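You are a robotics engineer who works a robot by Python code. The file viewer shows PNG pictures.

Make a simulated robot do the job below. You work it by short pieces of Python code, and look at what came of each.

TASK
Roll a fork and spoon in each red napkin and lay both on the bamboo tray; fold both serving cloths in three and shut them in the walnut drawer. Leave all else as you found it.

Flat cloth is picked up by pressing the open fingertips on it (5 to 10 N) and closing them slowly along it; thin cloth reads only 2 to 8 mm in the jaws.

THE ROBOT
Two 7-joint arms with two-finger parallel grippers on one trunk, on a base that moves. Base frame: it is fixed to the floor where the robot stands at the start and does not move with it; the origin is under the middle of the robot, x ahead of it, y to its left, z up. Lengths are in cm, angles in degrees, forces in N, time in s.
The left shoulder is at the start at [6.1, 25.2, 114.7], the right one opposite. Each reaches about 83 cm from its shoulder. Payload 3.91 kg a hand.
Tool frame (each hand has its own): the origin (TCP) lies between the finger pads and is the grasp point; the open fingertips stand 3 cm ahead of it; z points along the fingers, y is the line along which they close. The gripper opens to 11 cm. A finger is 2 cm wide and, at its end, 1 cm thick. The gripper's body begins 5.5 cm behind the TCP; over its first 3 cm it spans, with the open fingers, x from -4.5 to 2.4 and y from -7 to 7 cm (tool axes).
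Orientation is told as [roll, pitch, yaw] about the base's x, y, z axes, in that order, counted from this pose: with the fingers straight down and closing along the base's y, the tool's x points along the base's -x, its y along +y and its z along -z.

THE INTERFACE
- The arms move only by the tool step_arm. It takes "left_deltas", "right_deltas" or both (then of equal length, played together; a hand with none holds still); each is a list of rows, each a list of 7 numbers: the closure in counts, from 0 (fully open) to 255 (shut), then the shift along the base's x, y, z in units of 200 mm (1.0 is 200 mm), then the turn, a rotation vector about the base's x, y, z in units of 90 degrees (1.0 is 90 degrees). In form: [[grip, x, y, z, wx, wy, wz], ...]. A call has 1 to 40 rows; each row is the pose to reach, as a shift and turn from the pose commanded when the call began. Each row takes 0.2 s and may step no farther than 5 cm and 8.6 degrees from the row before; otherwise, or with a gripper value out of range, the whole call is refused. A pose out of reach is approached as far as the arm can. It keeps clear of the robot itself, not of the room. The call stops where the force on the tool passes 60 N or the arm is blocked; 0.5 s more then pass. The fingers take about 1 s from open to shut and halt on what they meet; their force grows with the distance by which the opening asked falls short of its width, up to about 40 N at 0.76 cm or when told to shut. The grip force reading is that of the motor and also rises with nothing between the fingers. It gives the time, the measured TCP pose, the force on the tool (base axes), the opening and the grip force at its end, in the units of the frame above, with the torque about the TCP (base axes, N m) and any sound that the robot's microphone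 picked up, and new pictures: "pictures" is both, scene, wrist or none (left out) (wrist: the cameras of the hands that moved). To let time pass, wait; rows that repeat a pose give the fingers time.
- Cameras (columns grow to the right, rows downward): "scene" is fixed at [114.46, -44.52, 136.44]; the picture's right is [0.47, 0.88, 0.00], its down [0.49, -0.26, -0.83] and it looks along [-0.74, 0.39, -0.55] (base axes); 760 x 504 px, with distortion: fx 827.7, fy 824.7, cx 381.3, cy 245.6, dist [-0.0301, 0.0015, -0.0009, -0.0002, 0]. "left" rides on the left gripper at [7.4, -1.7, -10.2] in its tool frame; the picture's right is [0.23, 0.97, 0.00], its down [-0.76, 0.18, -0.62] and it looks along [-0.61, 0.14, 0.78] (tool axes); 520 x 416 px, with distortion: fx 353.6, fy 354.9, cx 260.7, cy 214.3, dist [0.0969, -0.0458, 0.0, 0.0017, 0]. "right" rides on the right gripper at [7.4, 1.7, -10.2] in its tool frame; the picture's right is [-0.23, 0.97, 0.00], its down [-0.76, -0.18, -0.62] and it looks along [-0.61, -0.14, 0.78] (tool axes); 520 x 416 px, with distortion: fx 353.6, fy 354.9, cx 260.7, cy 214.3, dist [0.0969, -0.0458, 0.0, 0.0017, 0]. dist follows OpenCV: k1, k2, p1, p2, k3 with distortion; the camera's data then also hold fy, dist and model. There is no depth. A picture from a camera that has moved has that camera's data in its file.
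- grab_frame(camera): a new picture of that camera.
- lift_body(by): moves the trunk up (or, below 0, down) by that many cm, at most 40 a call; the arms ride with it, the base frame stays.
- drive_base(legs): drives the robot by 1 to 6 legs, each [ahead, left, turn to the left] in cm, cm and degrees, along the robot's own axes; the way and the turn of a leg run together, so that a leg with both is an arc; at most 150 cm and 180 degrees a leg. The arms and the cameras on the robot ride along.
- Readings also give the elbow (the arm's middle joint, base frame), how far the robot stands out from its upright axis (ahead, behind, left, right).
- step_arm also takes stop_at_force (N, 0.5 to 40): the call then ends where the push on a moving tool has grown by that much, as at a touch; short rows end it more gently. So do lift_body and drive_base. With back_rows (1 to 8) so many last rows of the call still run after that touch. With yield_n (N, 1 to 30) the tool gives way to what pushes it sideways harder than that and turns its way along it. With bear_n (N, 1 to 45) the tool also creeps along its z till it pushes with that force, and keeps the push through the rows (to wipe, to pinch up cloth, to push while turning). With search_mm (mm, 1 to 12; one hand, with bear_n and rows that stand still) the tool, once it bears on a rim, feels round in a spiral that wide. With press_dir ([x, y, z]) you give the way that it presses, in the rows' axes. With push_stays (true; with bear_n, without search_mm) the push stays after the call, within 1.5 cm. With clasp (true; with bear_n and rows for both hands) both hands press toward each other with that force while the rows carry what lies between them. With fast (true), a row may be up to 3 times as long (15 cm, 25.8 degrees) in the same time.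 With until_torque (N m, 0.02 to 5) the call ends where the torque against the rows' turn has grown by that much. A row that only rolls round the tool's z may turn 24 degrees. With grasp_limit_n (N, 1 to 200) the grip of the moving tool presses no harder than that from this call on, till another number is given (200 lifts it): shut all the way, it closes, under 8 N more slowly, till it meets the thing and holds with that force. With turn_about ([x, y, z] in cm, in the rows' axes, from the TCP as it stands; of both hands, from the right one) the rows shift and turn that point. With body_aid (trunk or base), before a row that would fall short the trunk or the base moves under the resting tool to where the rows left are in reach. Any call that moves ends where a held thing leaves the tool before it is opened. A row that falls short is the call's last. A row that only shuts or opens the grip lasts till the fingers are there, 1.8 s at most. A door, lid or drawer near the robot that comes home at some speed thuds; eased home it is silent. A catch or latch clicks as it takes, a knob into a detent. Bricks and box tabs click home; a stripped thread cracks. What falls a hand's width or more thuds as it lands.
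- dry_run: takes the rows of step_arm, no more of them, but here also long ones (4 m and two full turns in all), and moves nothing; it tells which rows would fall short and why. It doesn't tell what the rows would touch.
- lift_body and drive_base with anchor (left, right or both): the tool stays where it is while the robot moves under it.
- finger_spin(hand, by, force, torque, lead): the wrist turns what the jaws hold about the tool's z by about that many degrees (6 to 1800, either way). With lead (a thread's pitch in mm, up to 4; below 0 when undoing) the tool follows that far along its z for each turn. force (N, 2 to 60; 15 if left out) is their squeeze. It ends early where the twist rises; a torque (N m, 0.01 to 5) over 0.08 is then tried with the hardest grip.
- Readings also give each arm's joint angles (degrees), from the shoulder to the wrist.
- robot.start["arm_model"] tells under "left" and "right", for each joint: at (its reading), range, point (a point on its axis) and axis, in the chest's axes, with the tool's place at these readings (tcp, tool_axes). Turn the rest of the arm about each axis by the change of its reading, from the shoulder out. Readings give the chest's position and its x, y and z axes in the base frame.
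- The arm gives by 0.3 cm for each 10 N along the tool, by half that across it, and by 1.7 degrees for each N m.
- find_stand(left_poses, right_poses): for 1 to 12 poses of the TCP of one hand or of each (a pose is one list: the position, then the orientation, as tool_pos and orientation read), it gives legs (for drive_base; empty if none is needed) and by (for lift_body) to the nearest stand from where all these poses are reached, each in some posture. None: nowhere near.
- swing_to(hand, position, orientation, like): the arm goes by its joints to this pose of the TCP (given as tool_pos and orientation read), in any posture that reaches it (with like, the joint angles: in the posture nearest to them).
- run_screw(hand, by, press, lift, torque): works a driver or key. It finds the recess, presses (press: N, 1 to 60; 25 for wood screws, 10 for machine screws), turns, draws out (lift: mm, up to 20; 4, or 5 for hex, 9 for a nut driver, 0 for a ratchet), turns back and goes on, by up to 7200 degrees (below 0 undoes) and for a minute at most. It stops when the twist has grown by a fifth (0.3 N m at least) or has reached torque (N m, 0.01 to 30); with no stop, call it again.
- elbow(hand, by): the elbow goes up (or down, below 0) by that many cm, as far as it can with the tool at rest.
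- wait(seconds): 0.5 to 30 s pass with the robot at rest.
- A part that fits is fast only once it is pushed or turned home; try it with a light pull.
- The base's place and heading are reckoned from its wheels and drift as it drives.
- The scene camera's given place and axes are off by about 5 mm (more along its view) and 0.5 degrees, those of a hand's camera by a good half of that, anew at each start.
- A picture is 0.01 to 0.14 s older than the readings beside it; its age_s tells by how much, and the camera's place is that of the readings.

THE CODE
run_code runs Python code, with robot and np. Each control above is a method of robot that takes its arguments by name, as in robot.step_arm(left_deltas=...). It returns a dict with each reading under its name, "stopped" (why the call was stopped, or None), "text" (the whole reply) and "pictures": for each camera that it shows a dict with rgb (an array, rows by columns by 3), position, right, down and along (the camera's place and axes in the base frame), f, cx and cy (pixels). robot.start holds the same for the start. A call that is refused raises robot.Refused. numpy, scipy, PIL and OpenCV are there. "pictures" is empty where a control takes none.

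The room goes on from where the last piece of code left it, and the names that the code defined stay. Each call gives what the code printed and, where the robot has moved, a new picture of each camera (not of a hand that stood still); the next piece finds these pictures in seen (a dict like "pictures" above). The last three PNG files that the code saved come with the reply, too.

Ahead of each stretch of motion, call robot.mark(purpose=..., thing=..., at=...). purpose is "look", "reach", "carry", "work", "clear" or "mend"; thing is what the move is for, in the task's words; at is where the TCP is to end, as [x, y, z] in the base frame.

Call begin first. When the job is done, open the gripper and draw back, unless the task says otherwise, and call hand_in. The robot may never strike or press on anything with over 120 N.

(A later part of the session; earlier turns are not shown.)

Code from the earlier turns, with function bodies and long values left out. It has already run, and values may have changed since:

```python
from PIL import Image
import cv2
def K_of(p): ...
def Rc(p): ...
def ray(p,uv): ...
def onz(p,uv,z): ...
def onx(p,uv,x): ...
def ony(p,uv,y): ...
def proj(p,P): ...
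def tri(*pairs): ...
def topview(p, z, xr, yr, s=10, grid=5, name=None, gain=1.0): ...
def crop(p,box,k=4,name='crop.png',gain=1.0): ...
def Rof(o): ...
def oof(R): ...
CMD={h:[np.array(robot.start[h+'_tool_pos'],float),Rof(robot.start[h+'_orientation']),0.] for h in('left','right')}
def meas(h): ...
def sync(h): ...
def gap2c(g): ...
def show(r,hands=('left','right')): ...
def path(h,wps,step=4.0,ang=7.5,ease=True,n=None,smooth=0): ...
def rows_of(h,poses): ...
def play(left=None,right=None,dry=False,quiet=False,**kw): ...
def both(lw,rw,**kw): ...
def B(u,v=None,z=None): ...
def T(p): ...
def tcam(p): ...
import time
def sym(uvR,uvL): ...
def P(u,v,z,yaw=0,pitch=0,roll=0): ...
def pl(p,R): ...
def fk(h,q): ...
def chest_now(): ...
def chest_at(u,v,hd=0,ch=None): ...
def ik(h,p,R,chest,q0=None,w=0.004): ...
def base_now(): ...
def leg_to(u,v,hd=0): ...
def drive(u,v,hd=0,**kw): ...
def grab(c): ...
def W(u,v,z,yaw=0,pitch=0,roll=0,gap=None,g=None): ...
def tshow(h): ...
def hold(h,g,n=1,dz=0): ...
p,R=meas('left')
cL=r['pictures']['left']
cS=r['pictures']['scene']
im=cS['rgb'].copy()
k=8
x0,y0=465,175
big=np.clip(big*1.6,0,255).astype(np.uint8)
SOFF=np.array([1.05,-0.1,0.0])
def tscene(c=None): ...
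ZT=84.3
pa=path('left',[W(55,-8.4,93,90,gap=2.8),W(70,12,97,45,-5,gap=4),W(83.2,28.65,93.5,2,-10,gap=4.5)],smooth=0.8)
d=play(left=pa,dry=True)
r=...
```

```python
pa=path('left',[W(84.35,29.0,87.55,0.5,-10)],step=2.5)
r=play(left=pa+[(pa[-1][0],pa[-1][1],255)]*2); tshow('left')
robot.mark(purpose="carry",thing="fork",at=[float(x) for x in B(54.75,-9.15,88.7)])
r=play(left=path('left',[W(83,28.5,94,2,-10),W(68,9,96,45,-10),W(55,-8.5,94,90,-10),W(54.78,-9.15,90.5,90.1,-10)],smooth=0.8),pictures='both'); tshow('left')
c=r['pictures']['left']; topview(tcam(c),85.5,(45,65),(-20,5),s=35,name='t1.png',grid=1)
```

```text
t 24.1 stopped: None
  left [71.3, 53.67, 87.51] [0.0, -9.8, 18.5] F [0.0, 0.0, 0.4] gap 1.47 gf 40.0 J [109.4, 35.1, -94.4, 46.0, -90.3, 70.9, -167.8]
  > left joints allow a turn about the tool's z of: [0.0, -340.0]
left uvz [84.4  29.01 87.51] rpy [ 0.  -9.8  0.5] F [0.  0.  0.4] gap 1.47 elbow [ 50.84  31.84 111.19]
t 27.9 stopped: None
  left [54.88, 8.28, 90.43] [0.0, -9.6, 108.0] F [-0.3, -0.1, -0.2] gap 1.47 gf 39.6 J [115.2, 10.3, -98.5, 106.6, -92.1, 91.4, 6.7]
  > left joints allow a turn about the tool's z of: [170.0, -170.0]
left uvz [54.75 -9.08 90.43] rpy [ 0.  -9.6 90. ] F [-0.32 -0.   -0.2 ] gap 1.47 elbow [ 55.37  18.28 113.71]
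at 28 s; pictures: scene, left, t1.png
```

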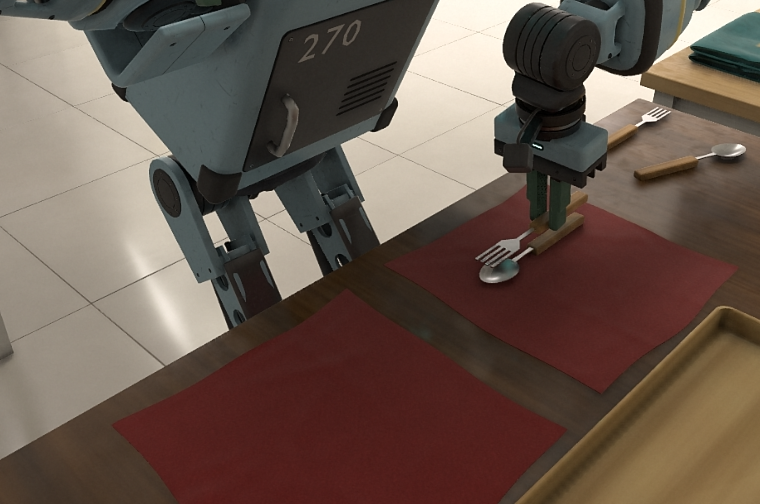

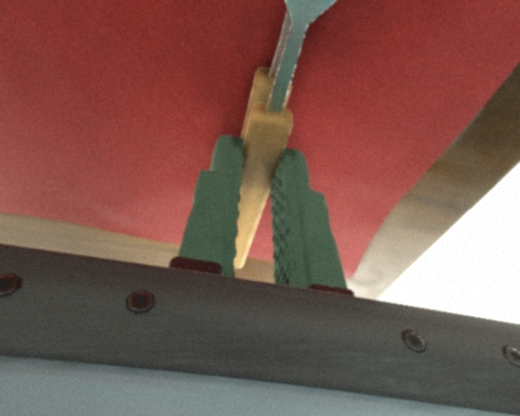

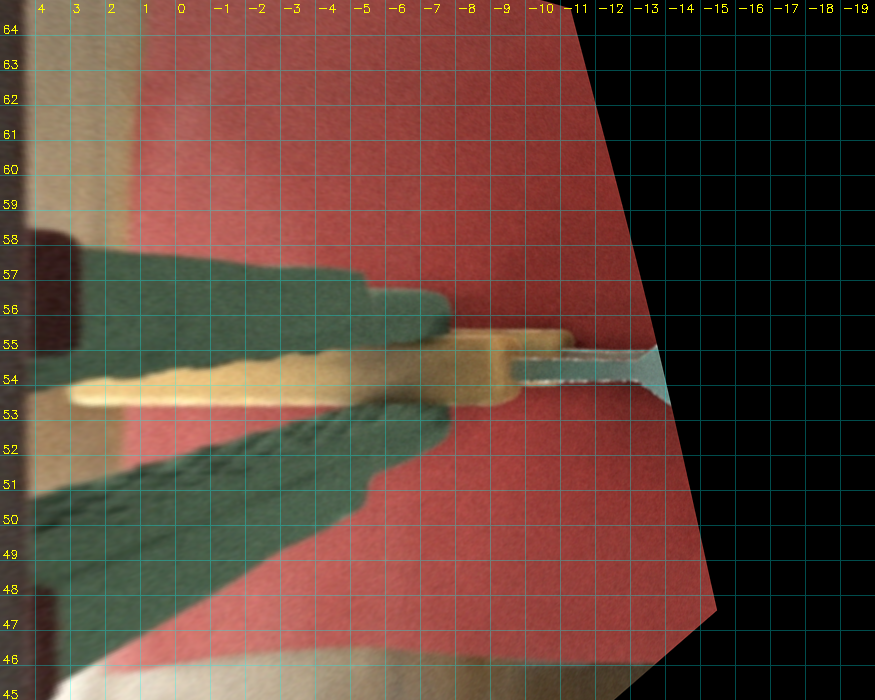

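```python
r=play(left=path('left',[W(54.8,-9.15,88.3,90.1,-10)],step=0.3,ease=False),stop_at_force=2.5); tshow('left')
if r['stopped']:
    robot.mark(purpose="clear",thing="fork",at=[float(x) for x in B(54.8,-9,93)])
    r=play(left=hold('left',gap2c(3.0),1,dz=0.05),quiet=True)
    robot.mark(purpose="reach",thing="red napkin",at=[float(x) for x in B(48,2.0,87.4)])
    m=both([W(54.6,-8.8,93.5,90,-9,gap=3.2),W(48,2.0,93,90,0,gap=4.5)],[W(49,-25,100,80,0,gap=4.5),W(48,-23.5,93,90,0,gap=4.5)],smooth=0.8)
    d=play(**m,dry=True)
    if 'every row' in d['text']:
        r=play(**m,pictures='both'); tshow('left'); tshow('right')
        topview(tcam(r['pictures']['left']),84.4,(38,62),(-8,16),s=30,name='t1.png',grid=1)
        topview(tcam(r['pictures']['right']),84.4,(38,62),(-32,-4),s=30,name='t2.png',grid=1)
```

```text
t 30.2 stopped: stopped in row 8 (left hand): the force on the tool changed by as much as was asked; the commanded pose now lies on the row's line, as far along as the tool got
  left [54.88, 8.3, 88.58] [0.0, -9.6, 108.0] F [-0.2, -0.1, 1.7] gap 1.47 gf 40.7 J [113.4, 10.2, -100.0, 106.0, -94.2, 90.1, 6.5]
  > left joints allow a turn about the tool's z of: [170.0, -170.0]
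  > stopped in row 8 (left hand): the force on the tool changed by as much as was asked; the commanded pose now lies on the row's line, as far along as the tool got
left uvz [54.76 -9.07 88.58] rpy [ 0.  -9.6 90. ] F [-0.22 -0.03  1.7 ] gap 1.47 elbow [ 55.33  18.19 112.59]
17 rows: every row is in reach
t 34.6 stopped: None
  left [45.11, 16.67, 92.94] [0.0, -0.6, 107.9] F [0.1, -0.2, 0.0] gap 4.27 gf 0.0 J [114.8, 36.0, -94.9, 136.3, -94.5, 87.4, 10.5]
  right [52.94, -7.49, 93.02] [0.1, 0.2, 108.0] F [-0.2, -0.2, 0.1] gap 4.61 gf 0.1 J [116.5, 39.7, -96.6, 137.8, 85.9, -85.7, 8.0]
  > left joints allow a turn about the tool's z of: [180.0, -160.0]
  > right joints allow a turn about the tool's z of: [160.0, -180.0]
left uvz [48.05  1.91 92.94] rpy [ 0.  -0.6 89.9] F [ 0.03 -0.22  0.  ] gap 4.27 elbow [ 50.69  32.41 113.88]
right uvz [ 48.03 -23.48  93.02] rpy [ 0.1  0.2 90. ] F [-0.25 -0.13  0.1 ] gap 4.61 elbow [ 49.39 -54.12 114.69]
at 35 s; pictures: scene, right, left, t1.png, t2.png
```

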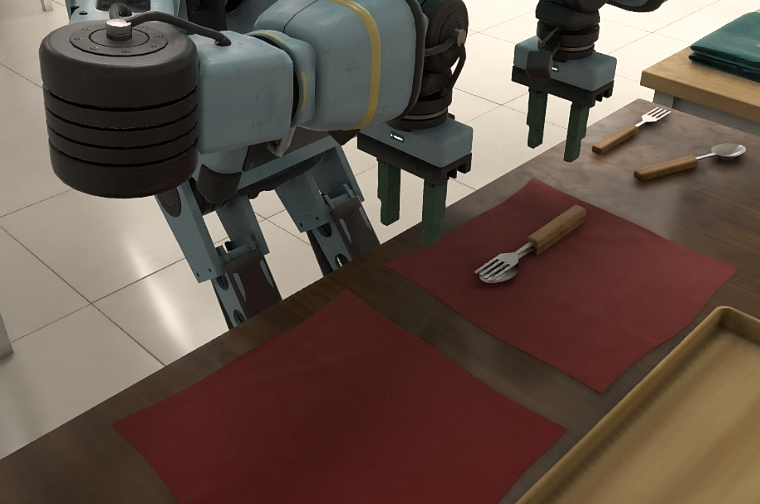

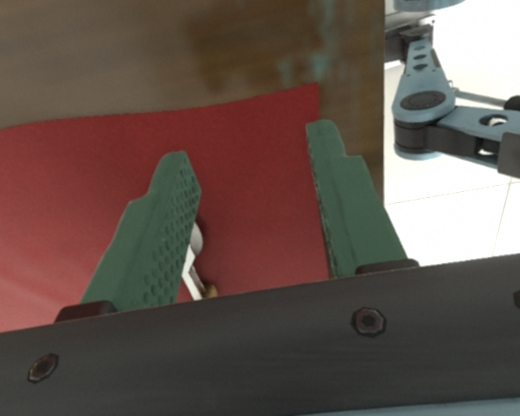

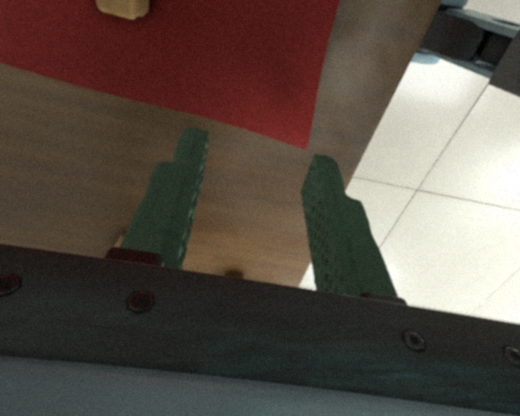

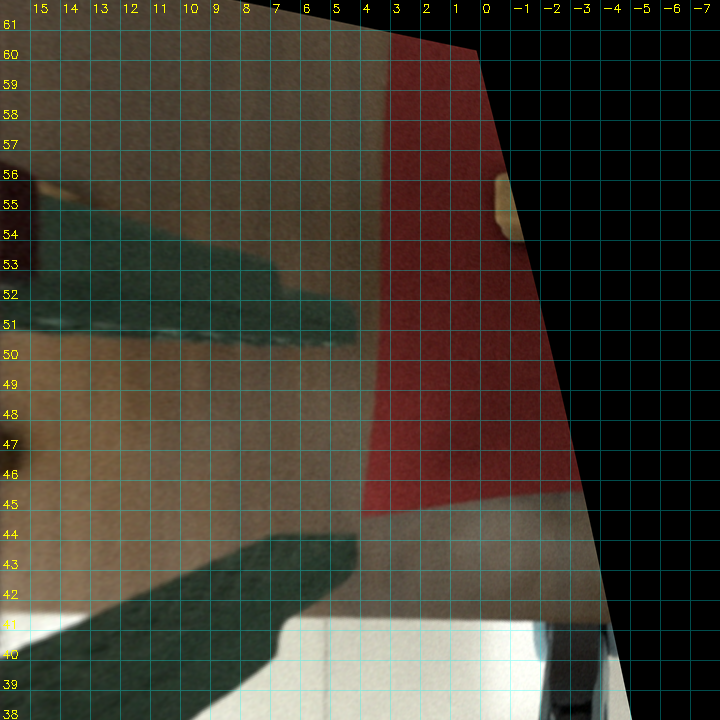

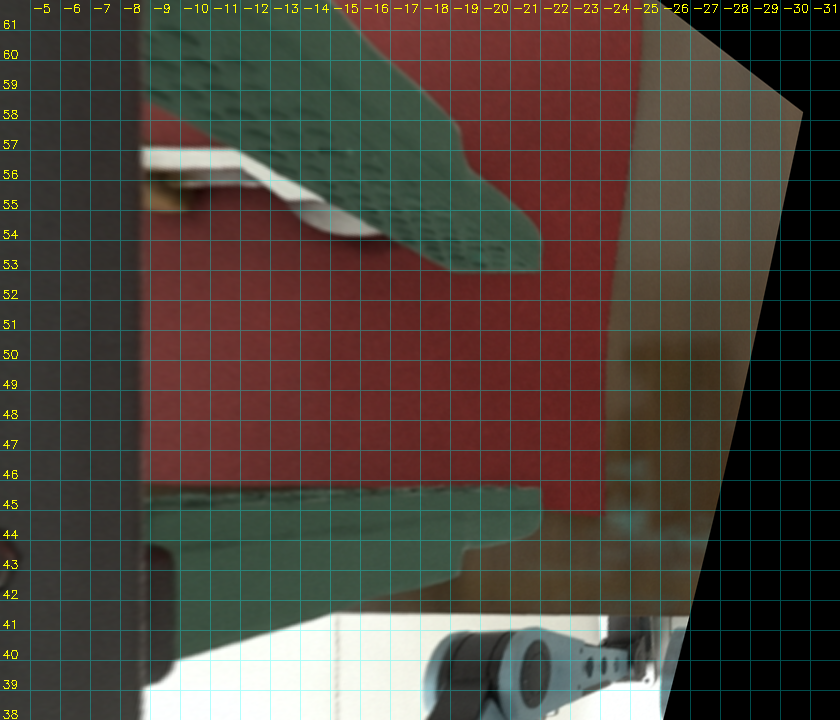

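```python
def pinch_rows(h,gap,shift,nwait=4,dg=0.5):
    """close from gap to 0 while the TCP shifts by 'shift' (table axes)"""
    p,R,g=CMD[h]; out=[(p,R,g)]*nwait; n=int(np.ceil(gap/dg)); s=B(np.array(shift,float))
    for i in range(1,n+1): out.append((p+s*i/n,R,gap2c(gap*(1-i/n))))
    return out+[(p+s,R,255)]*2
r=play(**both([W(48.15,2.3,87.7,90,0)],[W(48.1,-23.0,87.7,90,0)],step=2.5),quiet=True)
t0=time.time()
robot.mark(purpose="work",thing="red napkin",at=[float(x) for x in B(50.2,2.3,87.3)])
r=play(left=pinch_rows('left',4.4,(2.0,0,0)),right=pinch_rows('right',4.5,(2.1,0,0)),bear_n=7,pictures='both'); tshow('left'); tshow('right'); print(time.time()-t0)
crop(r['pictures']['scene'],(350,130,650,330),k=4,name='c1.png',gain=1.6)
```

```text
t 39.3 stopped: None
  left [46.98, 17.62, 87.27] [0.1, 0.0, 107.9] F [-1.9, 0.1, 8.6] gap 0.19 gf 40.3 J [109.5, 36.7, -100.4, 131.0, -103.2, 82.8, 5.6]
  right [54.8, -6.33, 87.17] [-0.1, -0.1, 108.1] F [-1.3, -0.1, 4.6] gap 0.67 gf 10.9 J [109.8, 38.3, -101.0, 131.5, 76.4, -82.1, 4.3]
  > left joints allow a turn about the tool's z of: [180.0, -170.0]
  > right joints allow a turn about the tool's z of: [170.0, -180.0]
left uvz [50.13  2.24 87.27] rpy [ 0.1  0.  89.9] F [-1.78  0.68  8.6 ] gap 0.19 elbow [ 50.28  32.74 110.79]
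right uvz [ 50.16 -22.95  87.17] rpy [-0.1 -0.1 90.1] F [-1.27  0.31  4.6 ] gap 0.67 elbow [ 49.6  -53.48 110.99]
7.403289318084717
at 39 s; pictures: scene, right, left, c1.png
```

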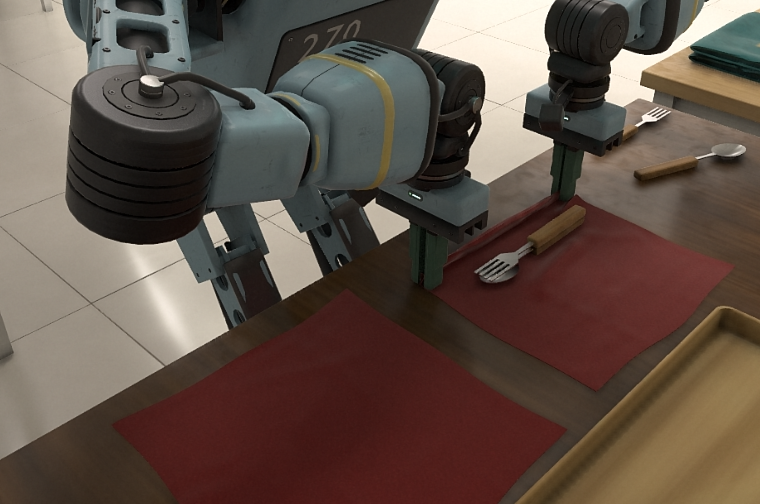

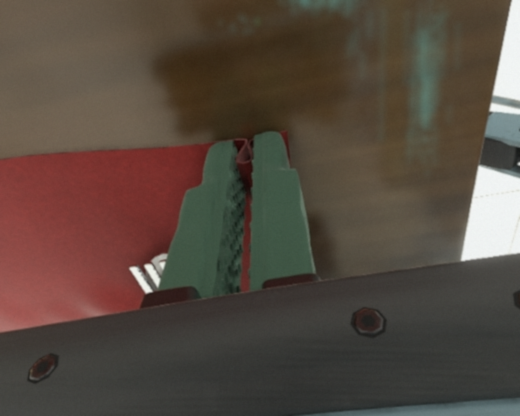

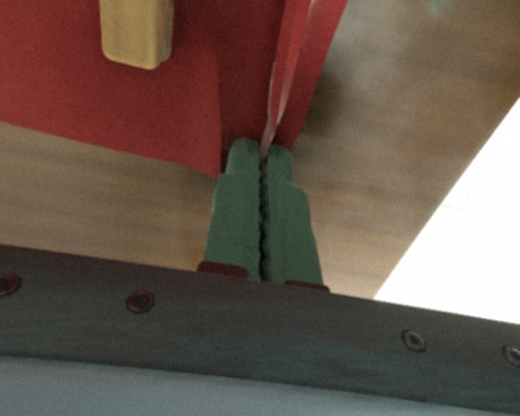

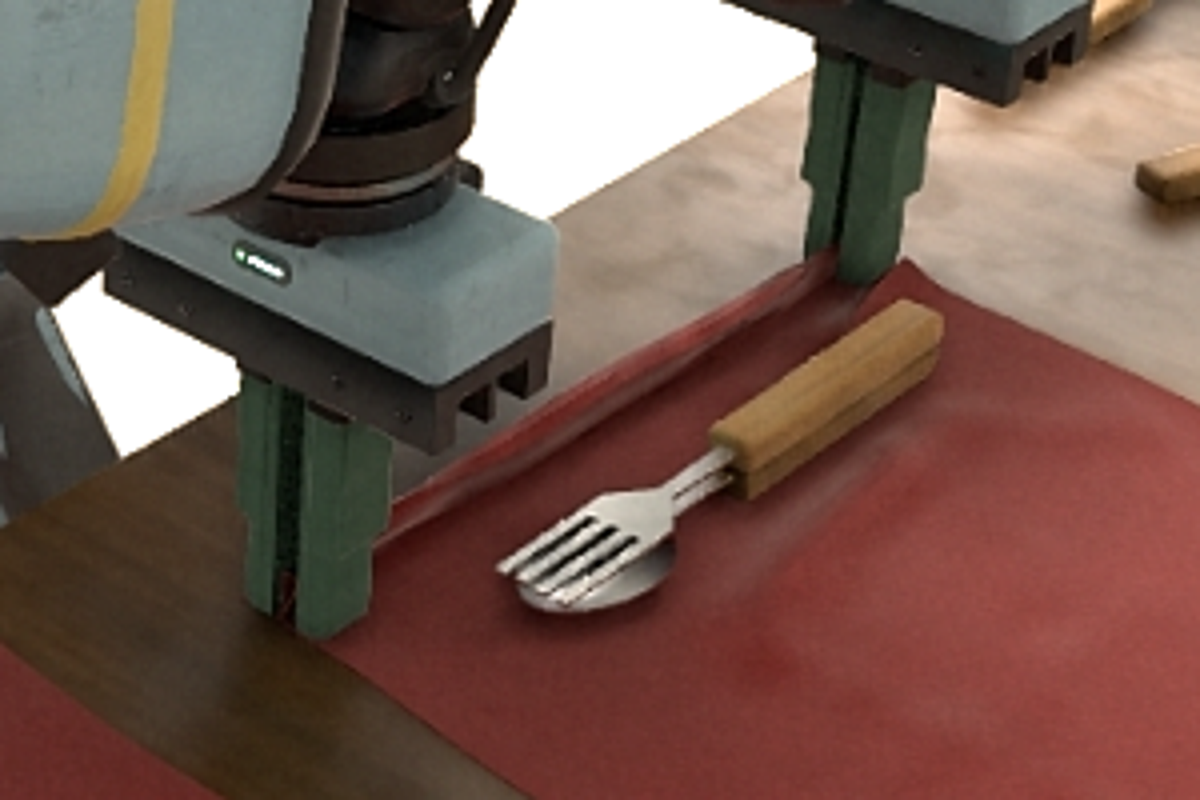

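```python
def TIP(u,v,h,yaw=90,pitch=0,roll=0,gap=None,g=None):
    """pose with the fingertips' middle at (u,v), h above the table"""
    p,R=P(u,v,ZT+h,yaw,pitch,roll); return (p-3*R[:,2],R,gap2c(gap) if gap is not None else g)
def tip(h):
    p,R=meas(h); return T(p+3*R[:,2])-np.array([0,0,ZT])
robot.mark(purpose="work",thing="red napkin",at=[float(x) for x in TIP(55,2.3,3.3,90,0,40)[0]])
m=both([TIP(50.6,2.3,1.6,90,0,4),TIP(52.3,2.4,3.1,90,0,18),TIP(55,2.4,3.4,90,0,40)],[TIP(50.6,-23,1.6,90,0,4),TIP(52.3,-23.1,3.1,90,0,18),TIP(55,-23.1,3.4,90,0,40)],step=1.5,ang=5)
m['left']=hold('left',255,1)+m['left']; m['right']=hold('right',255,1)+m['right']
d=play(**m,dry=True)
if 'every row' in d['text']:
    r=play(**m,pictures='both'); print(tip('left'),tip('right'))
    crop(r['pictures']['scene'],(350,130,650,330),k=4,name='c1.png',gain=1.6)
    crop(r['pictures']['right'],(0,0,520,330),k=2,name='c2.png',gain=1.3)
    crop(r['pictures']['left'],(0,0,520,330),k=2,name='c3.png',gain=1.3)
```

```text
12 rows: every row is in reach
t 42.2 stopped: None
  left [53.44, 19.87, 89.76] [39.6, -0.4, 108.0] F [0.0, -0.9, 0.1] gap 0.19 gf 39.9 J [106.2, 27.5, -93.4, 89.2, -63.6, 100.7, -26.3]
  right [61.32, -4.4, 89.8] [39.9, 0.0, 107.9] F [-1.0, 0.8, 0.1] gap 0.66 gf 9.3 J [107.2, 28.5, -94.9, 89.5, 117.3, -100.2, -27.7]
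  > left joints allow a turn about the tool's z of: [150.0, -220.0]
  > right joints allow a turn about the tool's z of: [220.0, -150.0]
[55.05  2.4   3.15] [ 55.03 -23.13   3.2 ]
at 42 s; pictures: scene, right, left, c1.png, c2.png, c3.png
```

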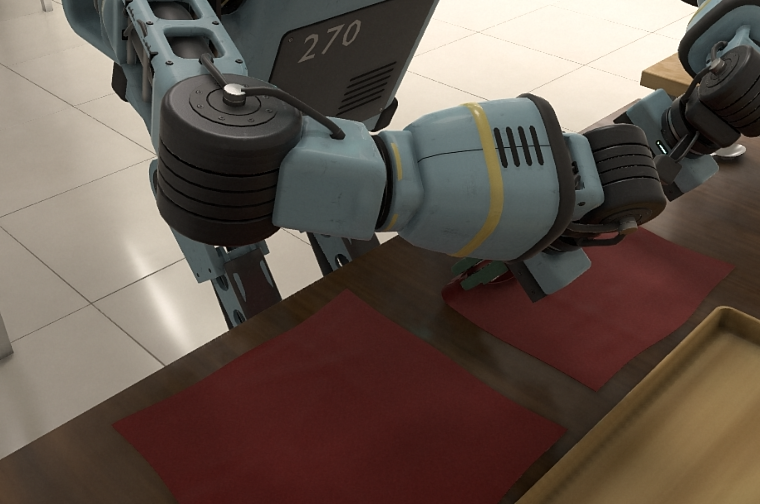

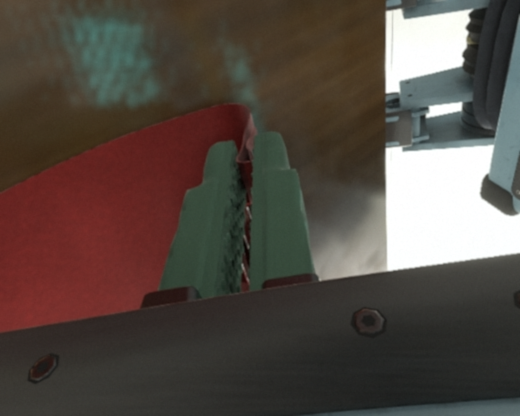

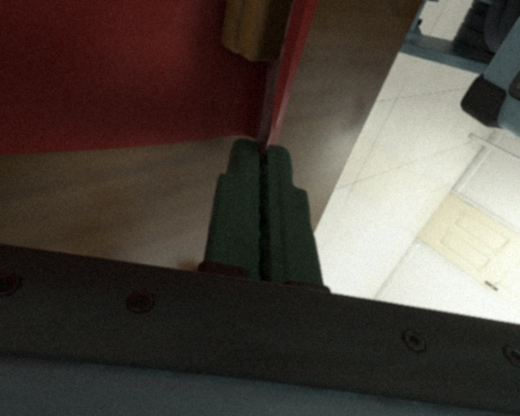

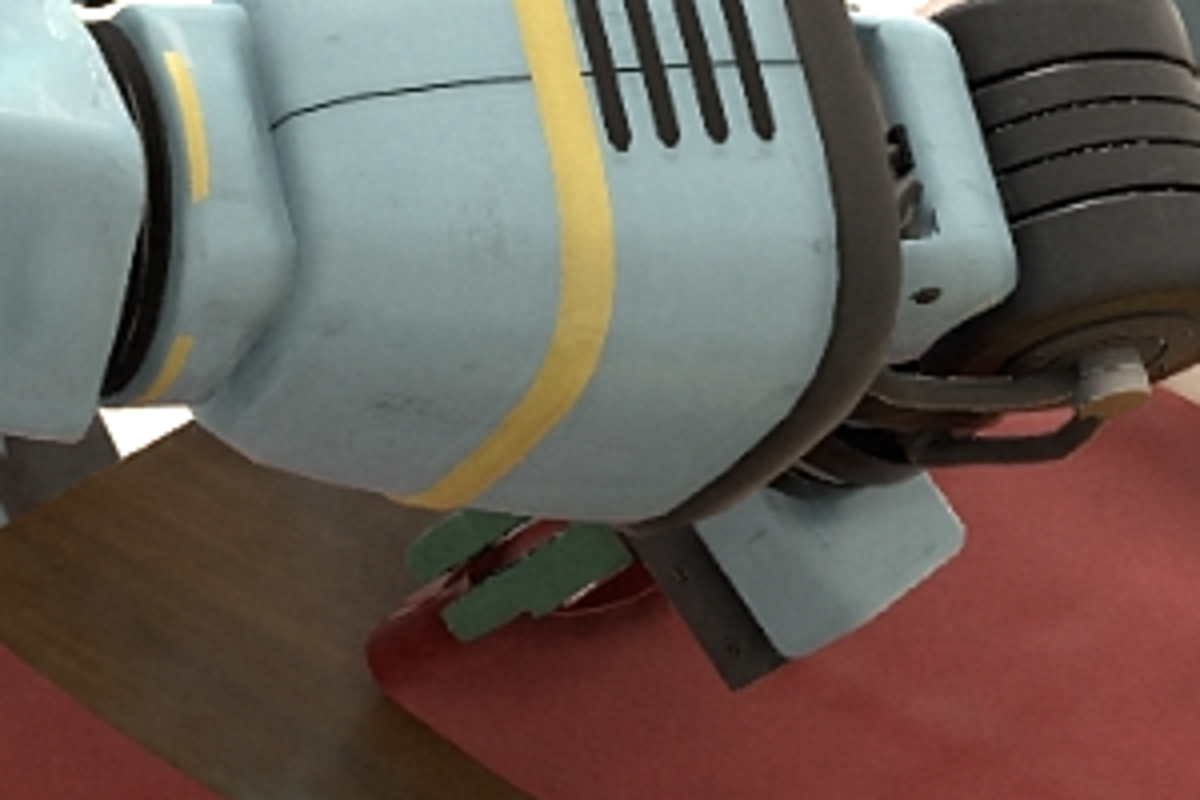

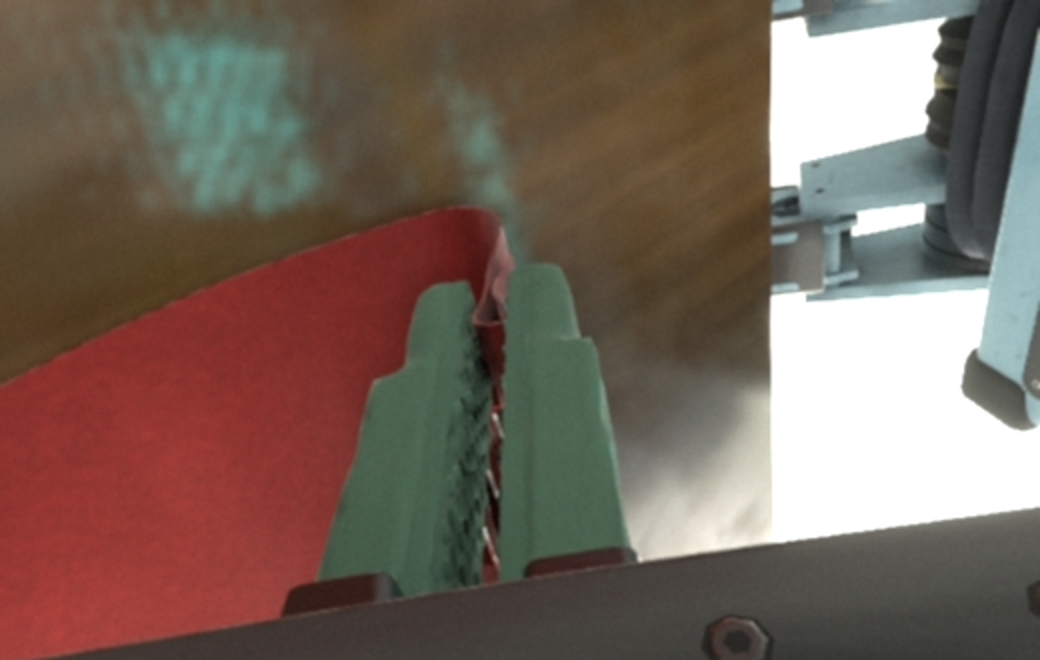

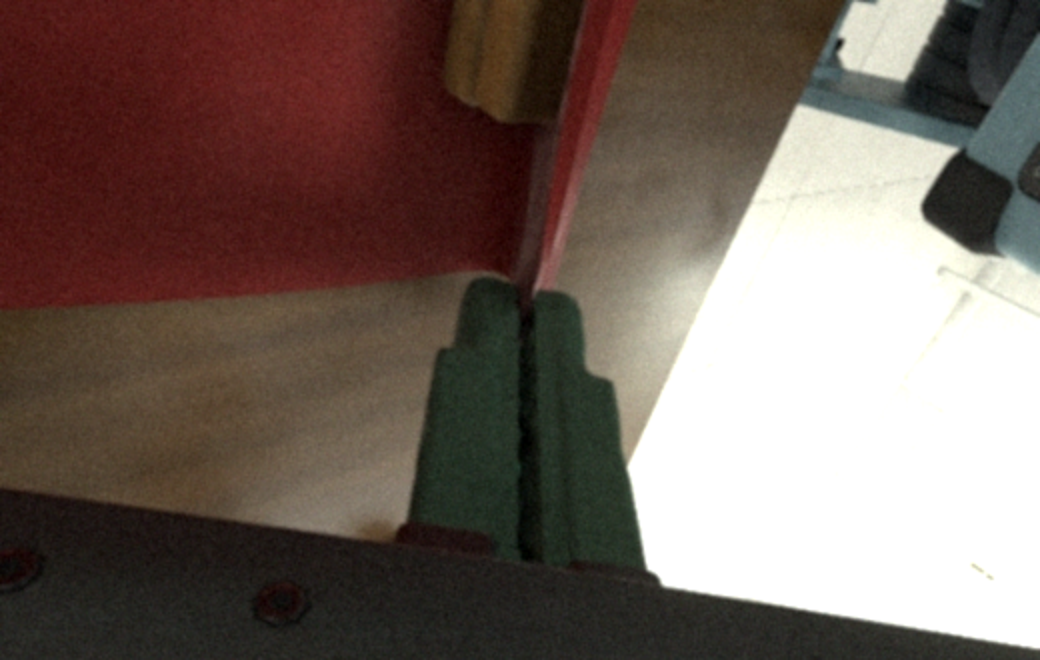

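```python
cl=tcam(r['pictures']['left']); cr=tcam(r['pictures']['right'])
print('top far',onz(cl,(248,60),86.6),'top near',onz(cl,(279,61),86.6),'bottom far',onz(cl,(223,40),84.4))
print('left edge pts',onz(cl,(100,149),84.4),onz(cl,(230,137),84.4))
print('right edge pts',onz(cr,(100,142),84.4),onz(cr,(200,109),84.4),onz(cr,(232,104),84.6),ony(cr,(250,115),-24.3))
topview(tscene(r['pictures']['scene']),84.4,(38,80),(-35,10),s=20,name='t1.png',grid=2,gain=1.5)
crop(r['pictures']['right'],(190,80,320,230),k=7,name='c2.png',gain=1.5)
crop(r['pictures']['left'],(190,0,340,180),k=6,name='c3.png',gain=2)
```

```text
top far [56.  -1.2 86.6] top near [54.47 -1.17 86.6 ] bottom far [55.53 -1.12 84.4 ]
left edge pts [60.4   2.92 84.4 ] [54.23  3.25 84.4 ]
right edge pts [ 59.86 -25.63  84.4 ] [ 55.43 -25.02  84.4 ] [ 53.89 -24.61  84.6 ] [ 53.88 -24.3   85.85]
at 42 s; pictures: t1.png, c2.png, c3.png
```

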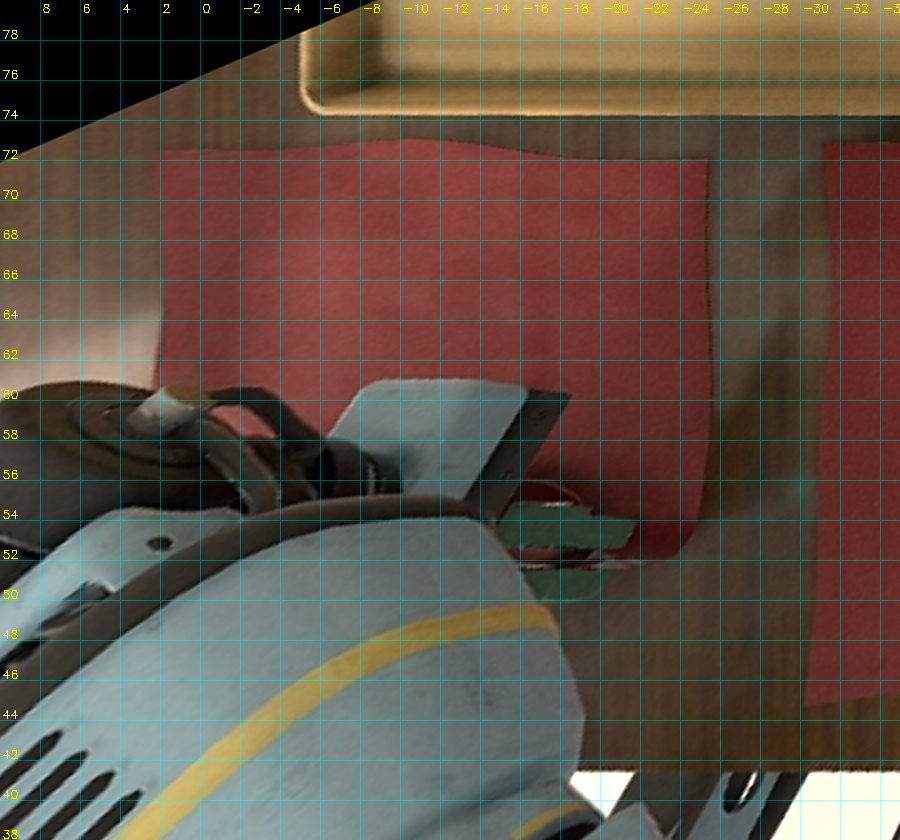

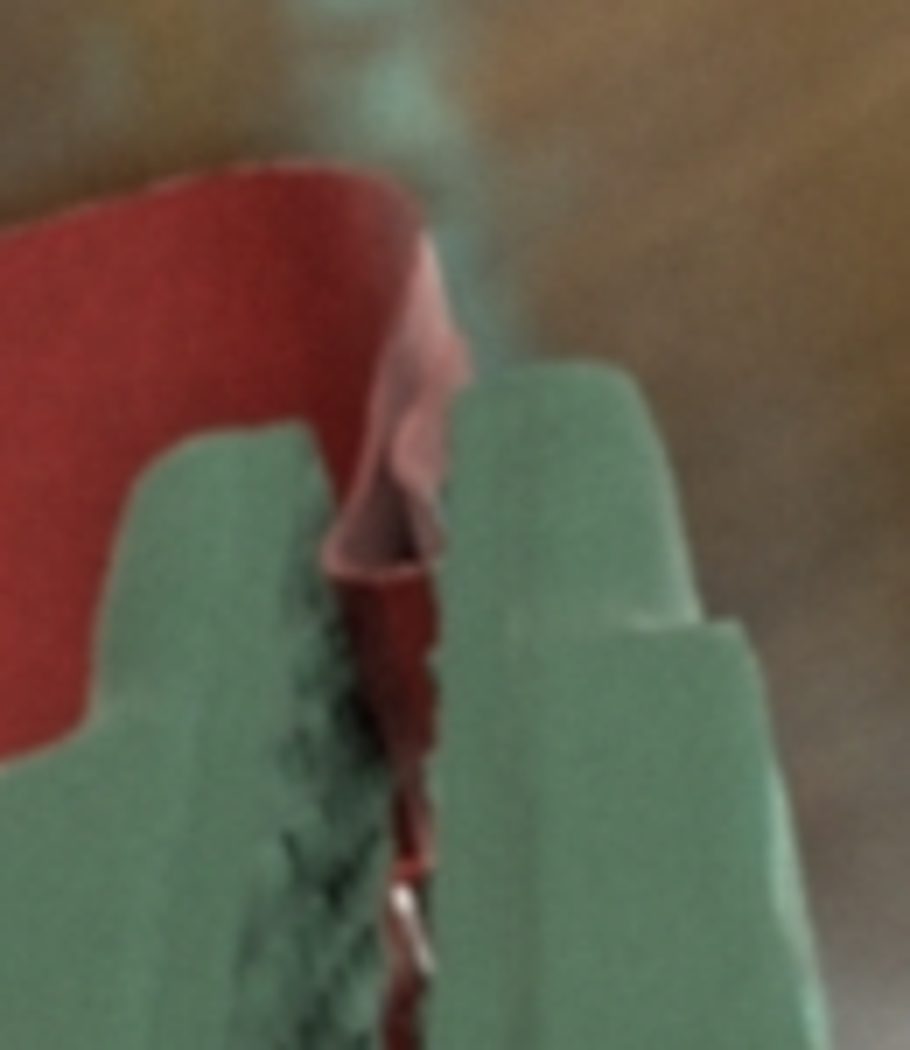

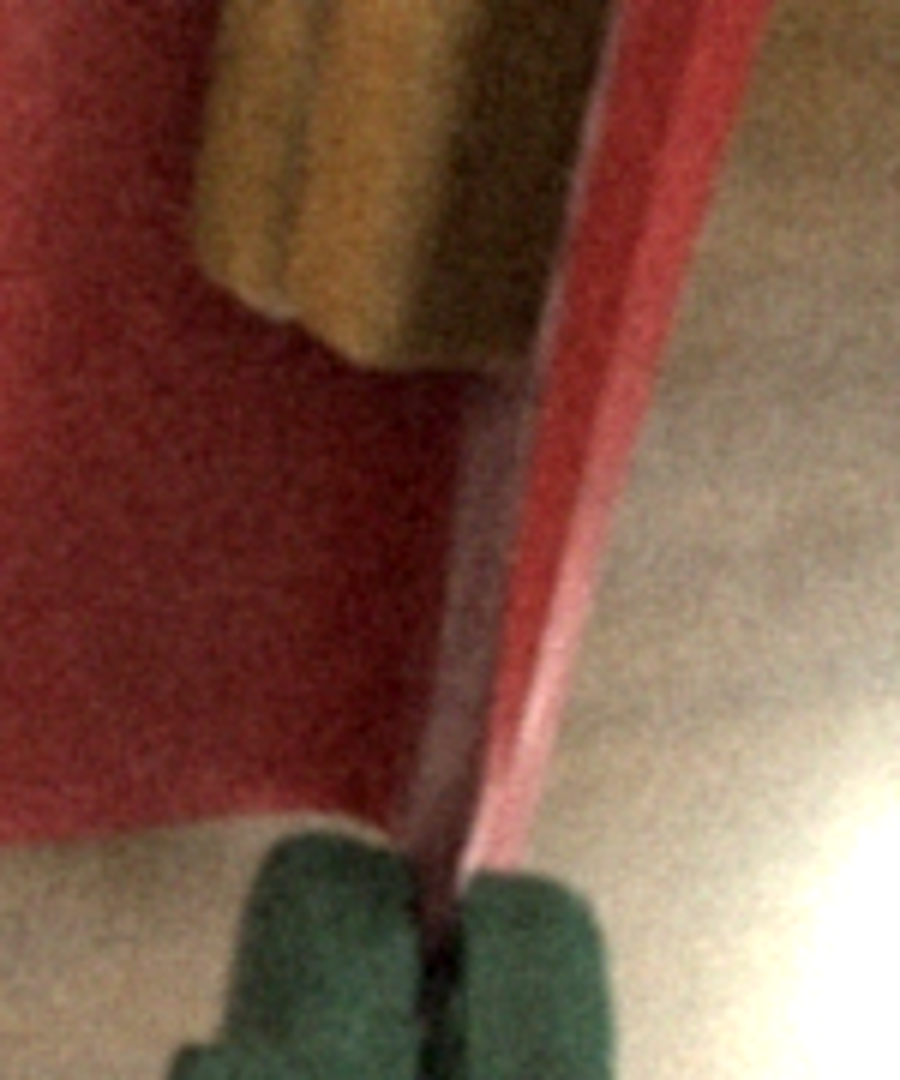

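```python
m=both([TIP(56.3,2.3,2.8,90,0,52)],[TIP(56.3,-23.0,2.8,90,0,52)],step=0.7,ang=4)
g=gap2c(2.8)
for h in m: m[h]=m[h]+[(m[h][-1][0],m[h][-1][1],g)]
r=play(**m,pictures='both'); print(tip('left'),tip('right'))
crop(r['pictures']['right'],(100,30,400,260),k=3,name='c2.png',gain=1.5)
crop(r['pictures']['left'],(100,0,400,230),k=3,name='c3.png',gain=2)
```

```text
t 43.9 stopped: None
  left [55.16, 20.37, 88.73] [52.0, -0.2, 108.0] F [0.1, 0.1, 0.1] gap 2.78 gf 0.1 J [106.9, 20.7, -100.7, 72.7, -52.9, 106.6, -36.0]
  right [62.98, -3.79, 88.7] [52.2, 0.2, 108.0] F [-0.7, -0.4, 0.2] gap 2.83 gf 0.1 J [106.4, 21.6, -99.9, 72.9, 126.3, -107.6, -36.4]
  > left joints allow a turn about the tool's z of: [140.0, -230.0]
  > right joints allow a turn about the tool's z of: [230.0, -140.0]
[56.39  2.33  2.58] [ 56.36 -23.07   2.56]
at 44 s; pictures: scene, right, left, c2.png, c3.png
```

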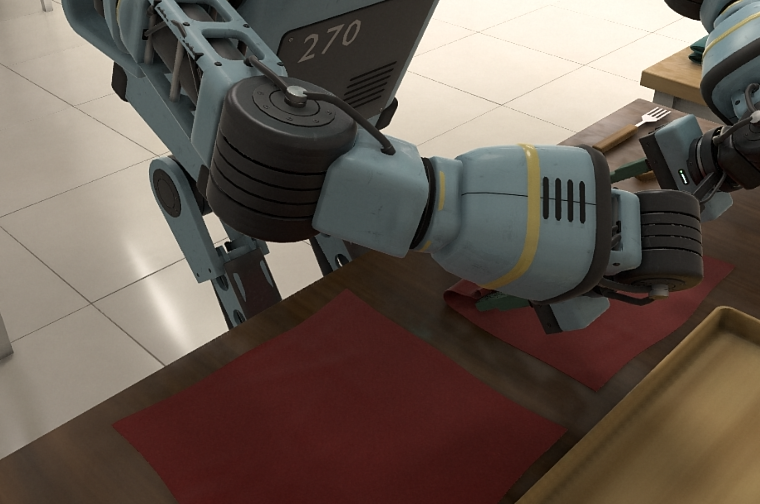

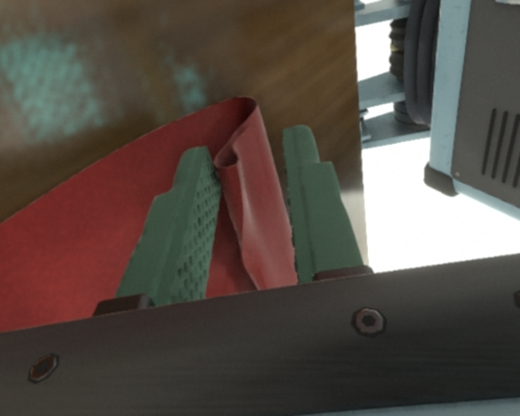

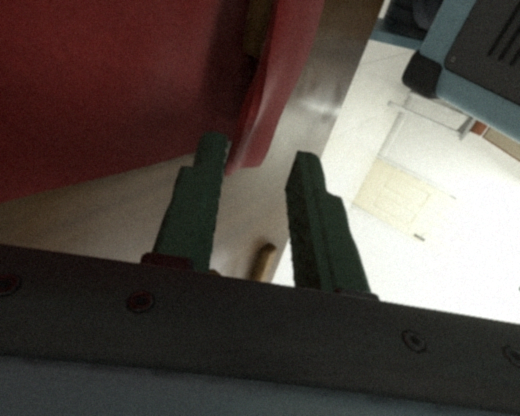

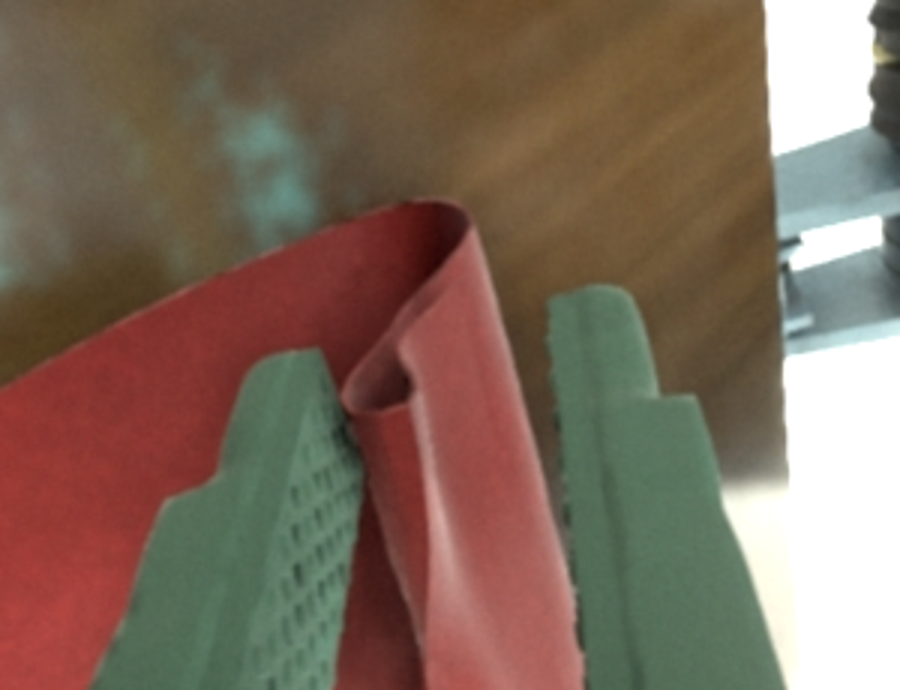

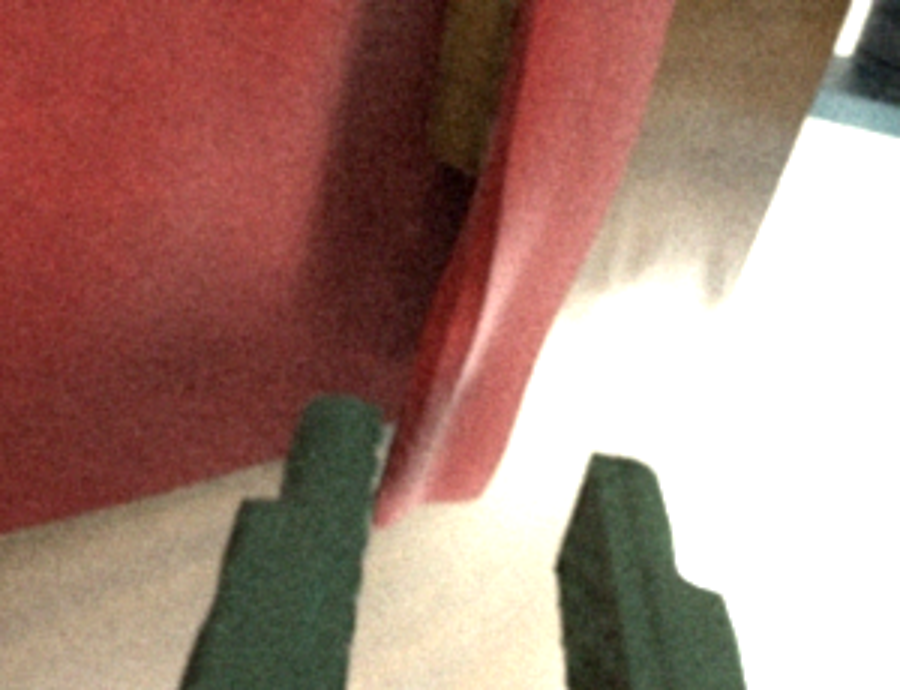

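```python
robot.mark(purpose="reach",thing="red napkin",at=[float(x) for x in B(69.2,1.3,87.4)])
m=both([TIP(59.5,2.4,4.0,90,0,50),TIP(65,1.8,7,90,0,20,gap=4),TIP(69.0,1.3,6.5,90,0,0,gap=4.0)],[TIP(59.5,-23.2,4.0,90,0,50),TIP(65,-23.5,7,90,0,20,gap=4),TIP(68.8,-23.9,6.5,90,0,0,gap=4.0)],step=2.5,ang=6.5)
d=play(**m,dry=True)
if 'every row' in d['text']:
    r=play(**m,pictures='both'); print(tip('left'),tip('right'))
    crop(r['pictures']['scene'],(400,150,760,410),k=3,name='c1.png',gain=1.6)
    topview(tcam(r['pictures']['left']),84.4,(50,80),(-8,16),s=30,name='t1.png',grid=1)
    topview(tcam(r['pictures']['right']),84.4,(50,80),(-32,-4),s=30,name='t2.png',grid=1)
```

```text
12 rows: every row is in reach
t 46.6 stopped: None
  left [65.28, 22.57, 93.53] [-0.1, -0.4, 108.4] F [-0.4, 0.0, 0.2] gap 3.89 gf 0.0 J [124.7, 25.4, -106.0, 91.2, -82.4, 78.0, -25.6]
  right [72.87, -1.55, 93.53] [0.2, 0.0, 107.8] F [-0.3, 0.0, 0.0] gap 4.03 gf 0.2 J [121.5, 30.3, -101.5, 93.3, 94.6, -81.2, -27.8]
  > left joints allow a turn about the tool's z of: [140.0, -200.0]
  > right joints allow a turn about the tool's z of: [200.0, -140.0]
[69.06  1.31  6.23] [ 68.81 -23.99   6.23]
at 47 s; pictures: scene, right, left, c1.png, t1.png, t2.png
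```

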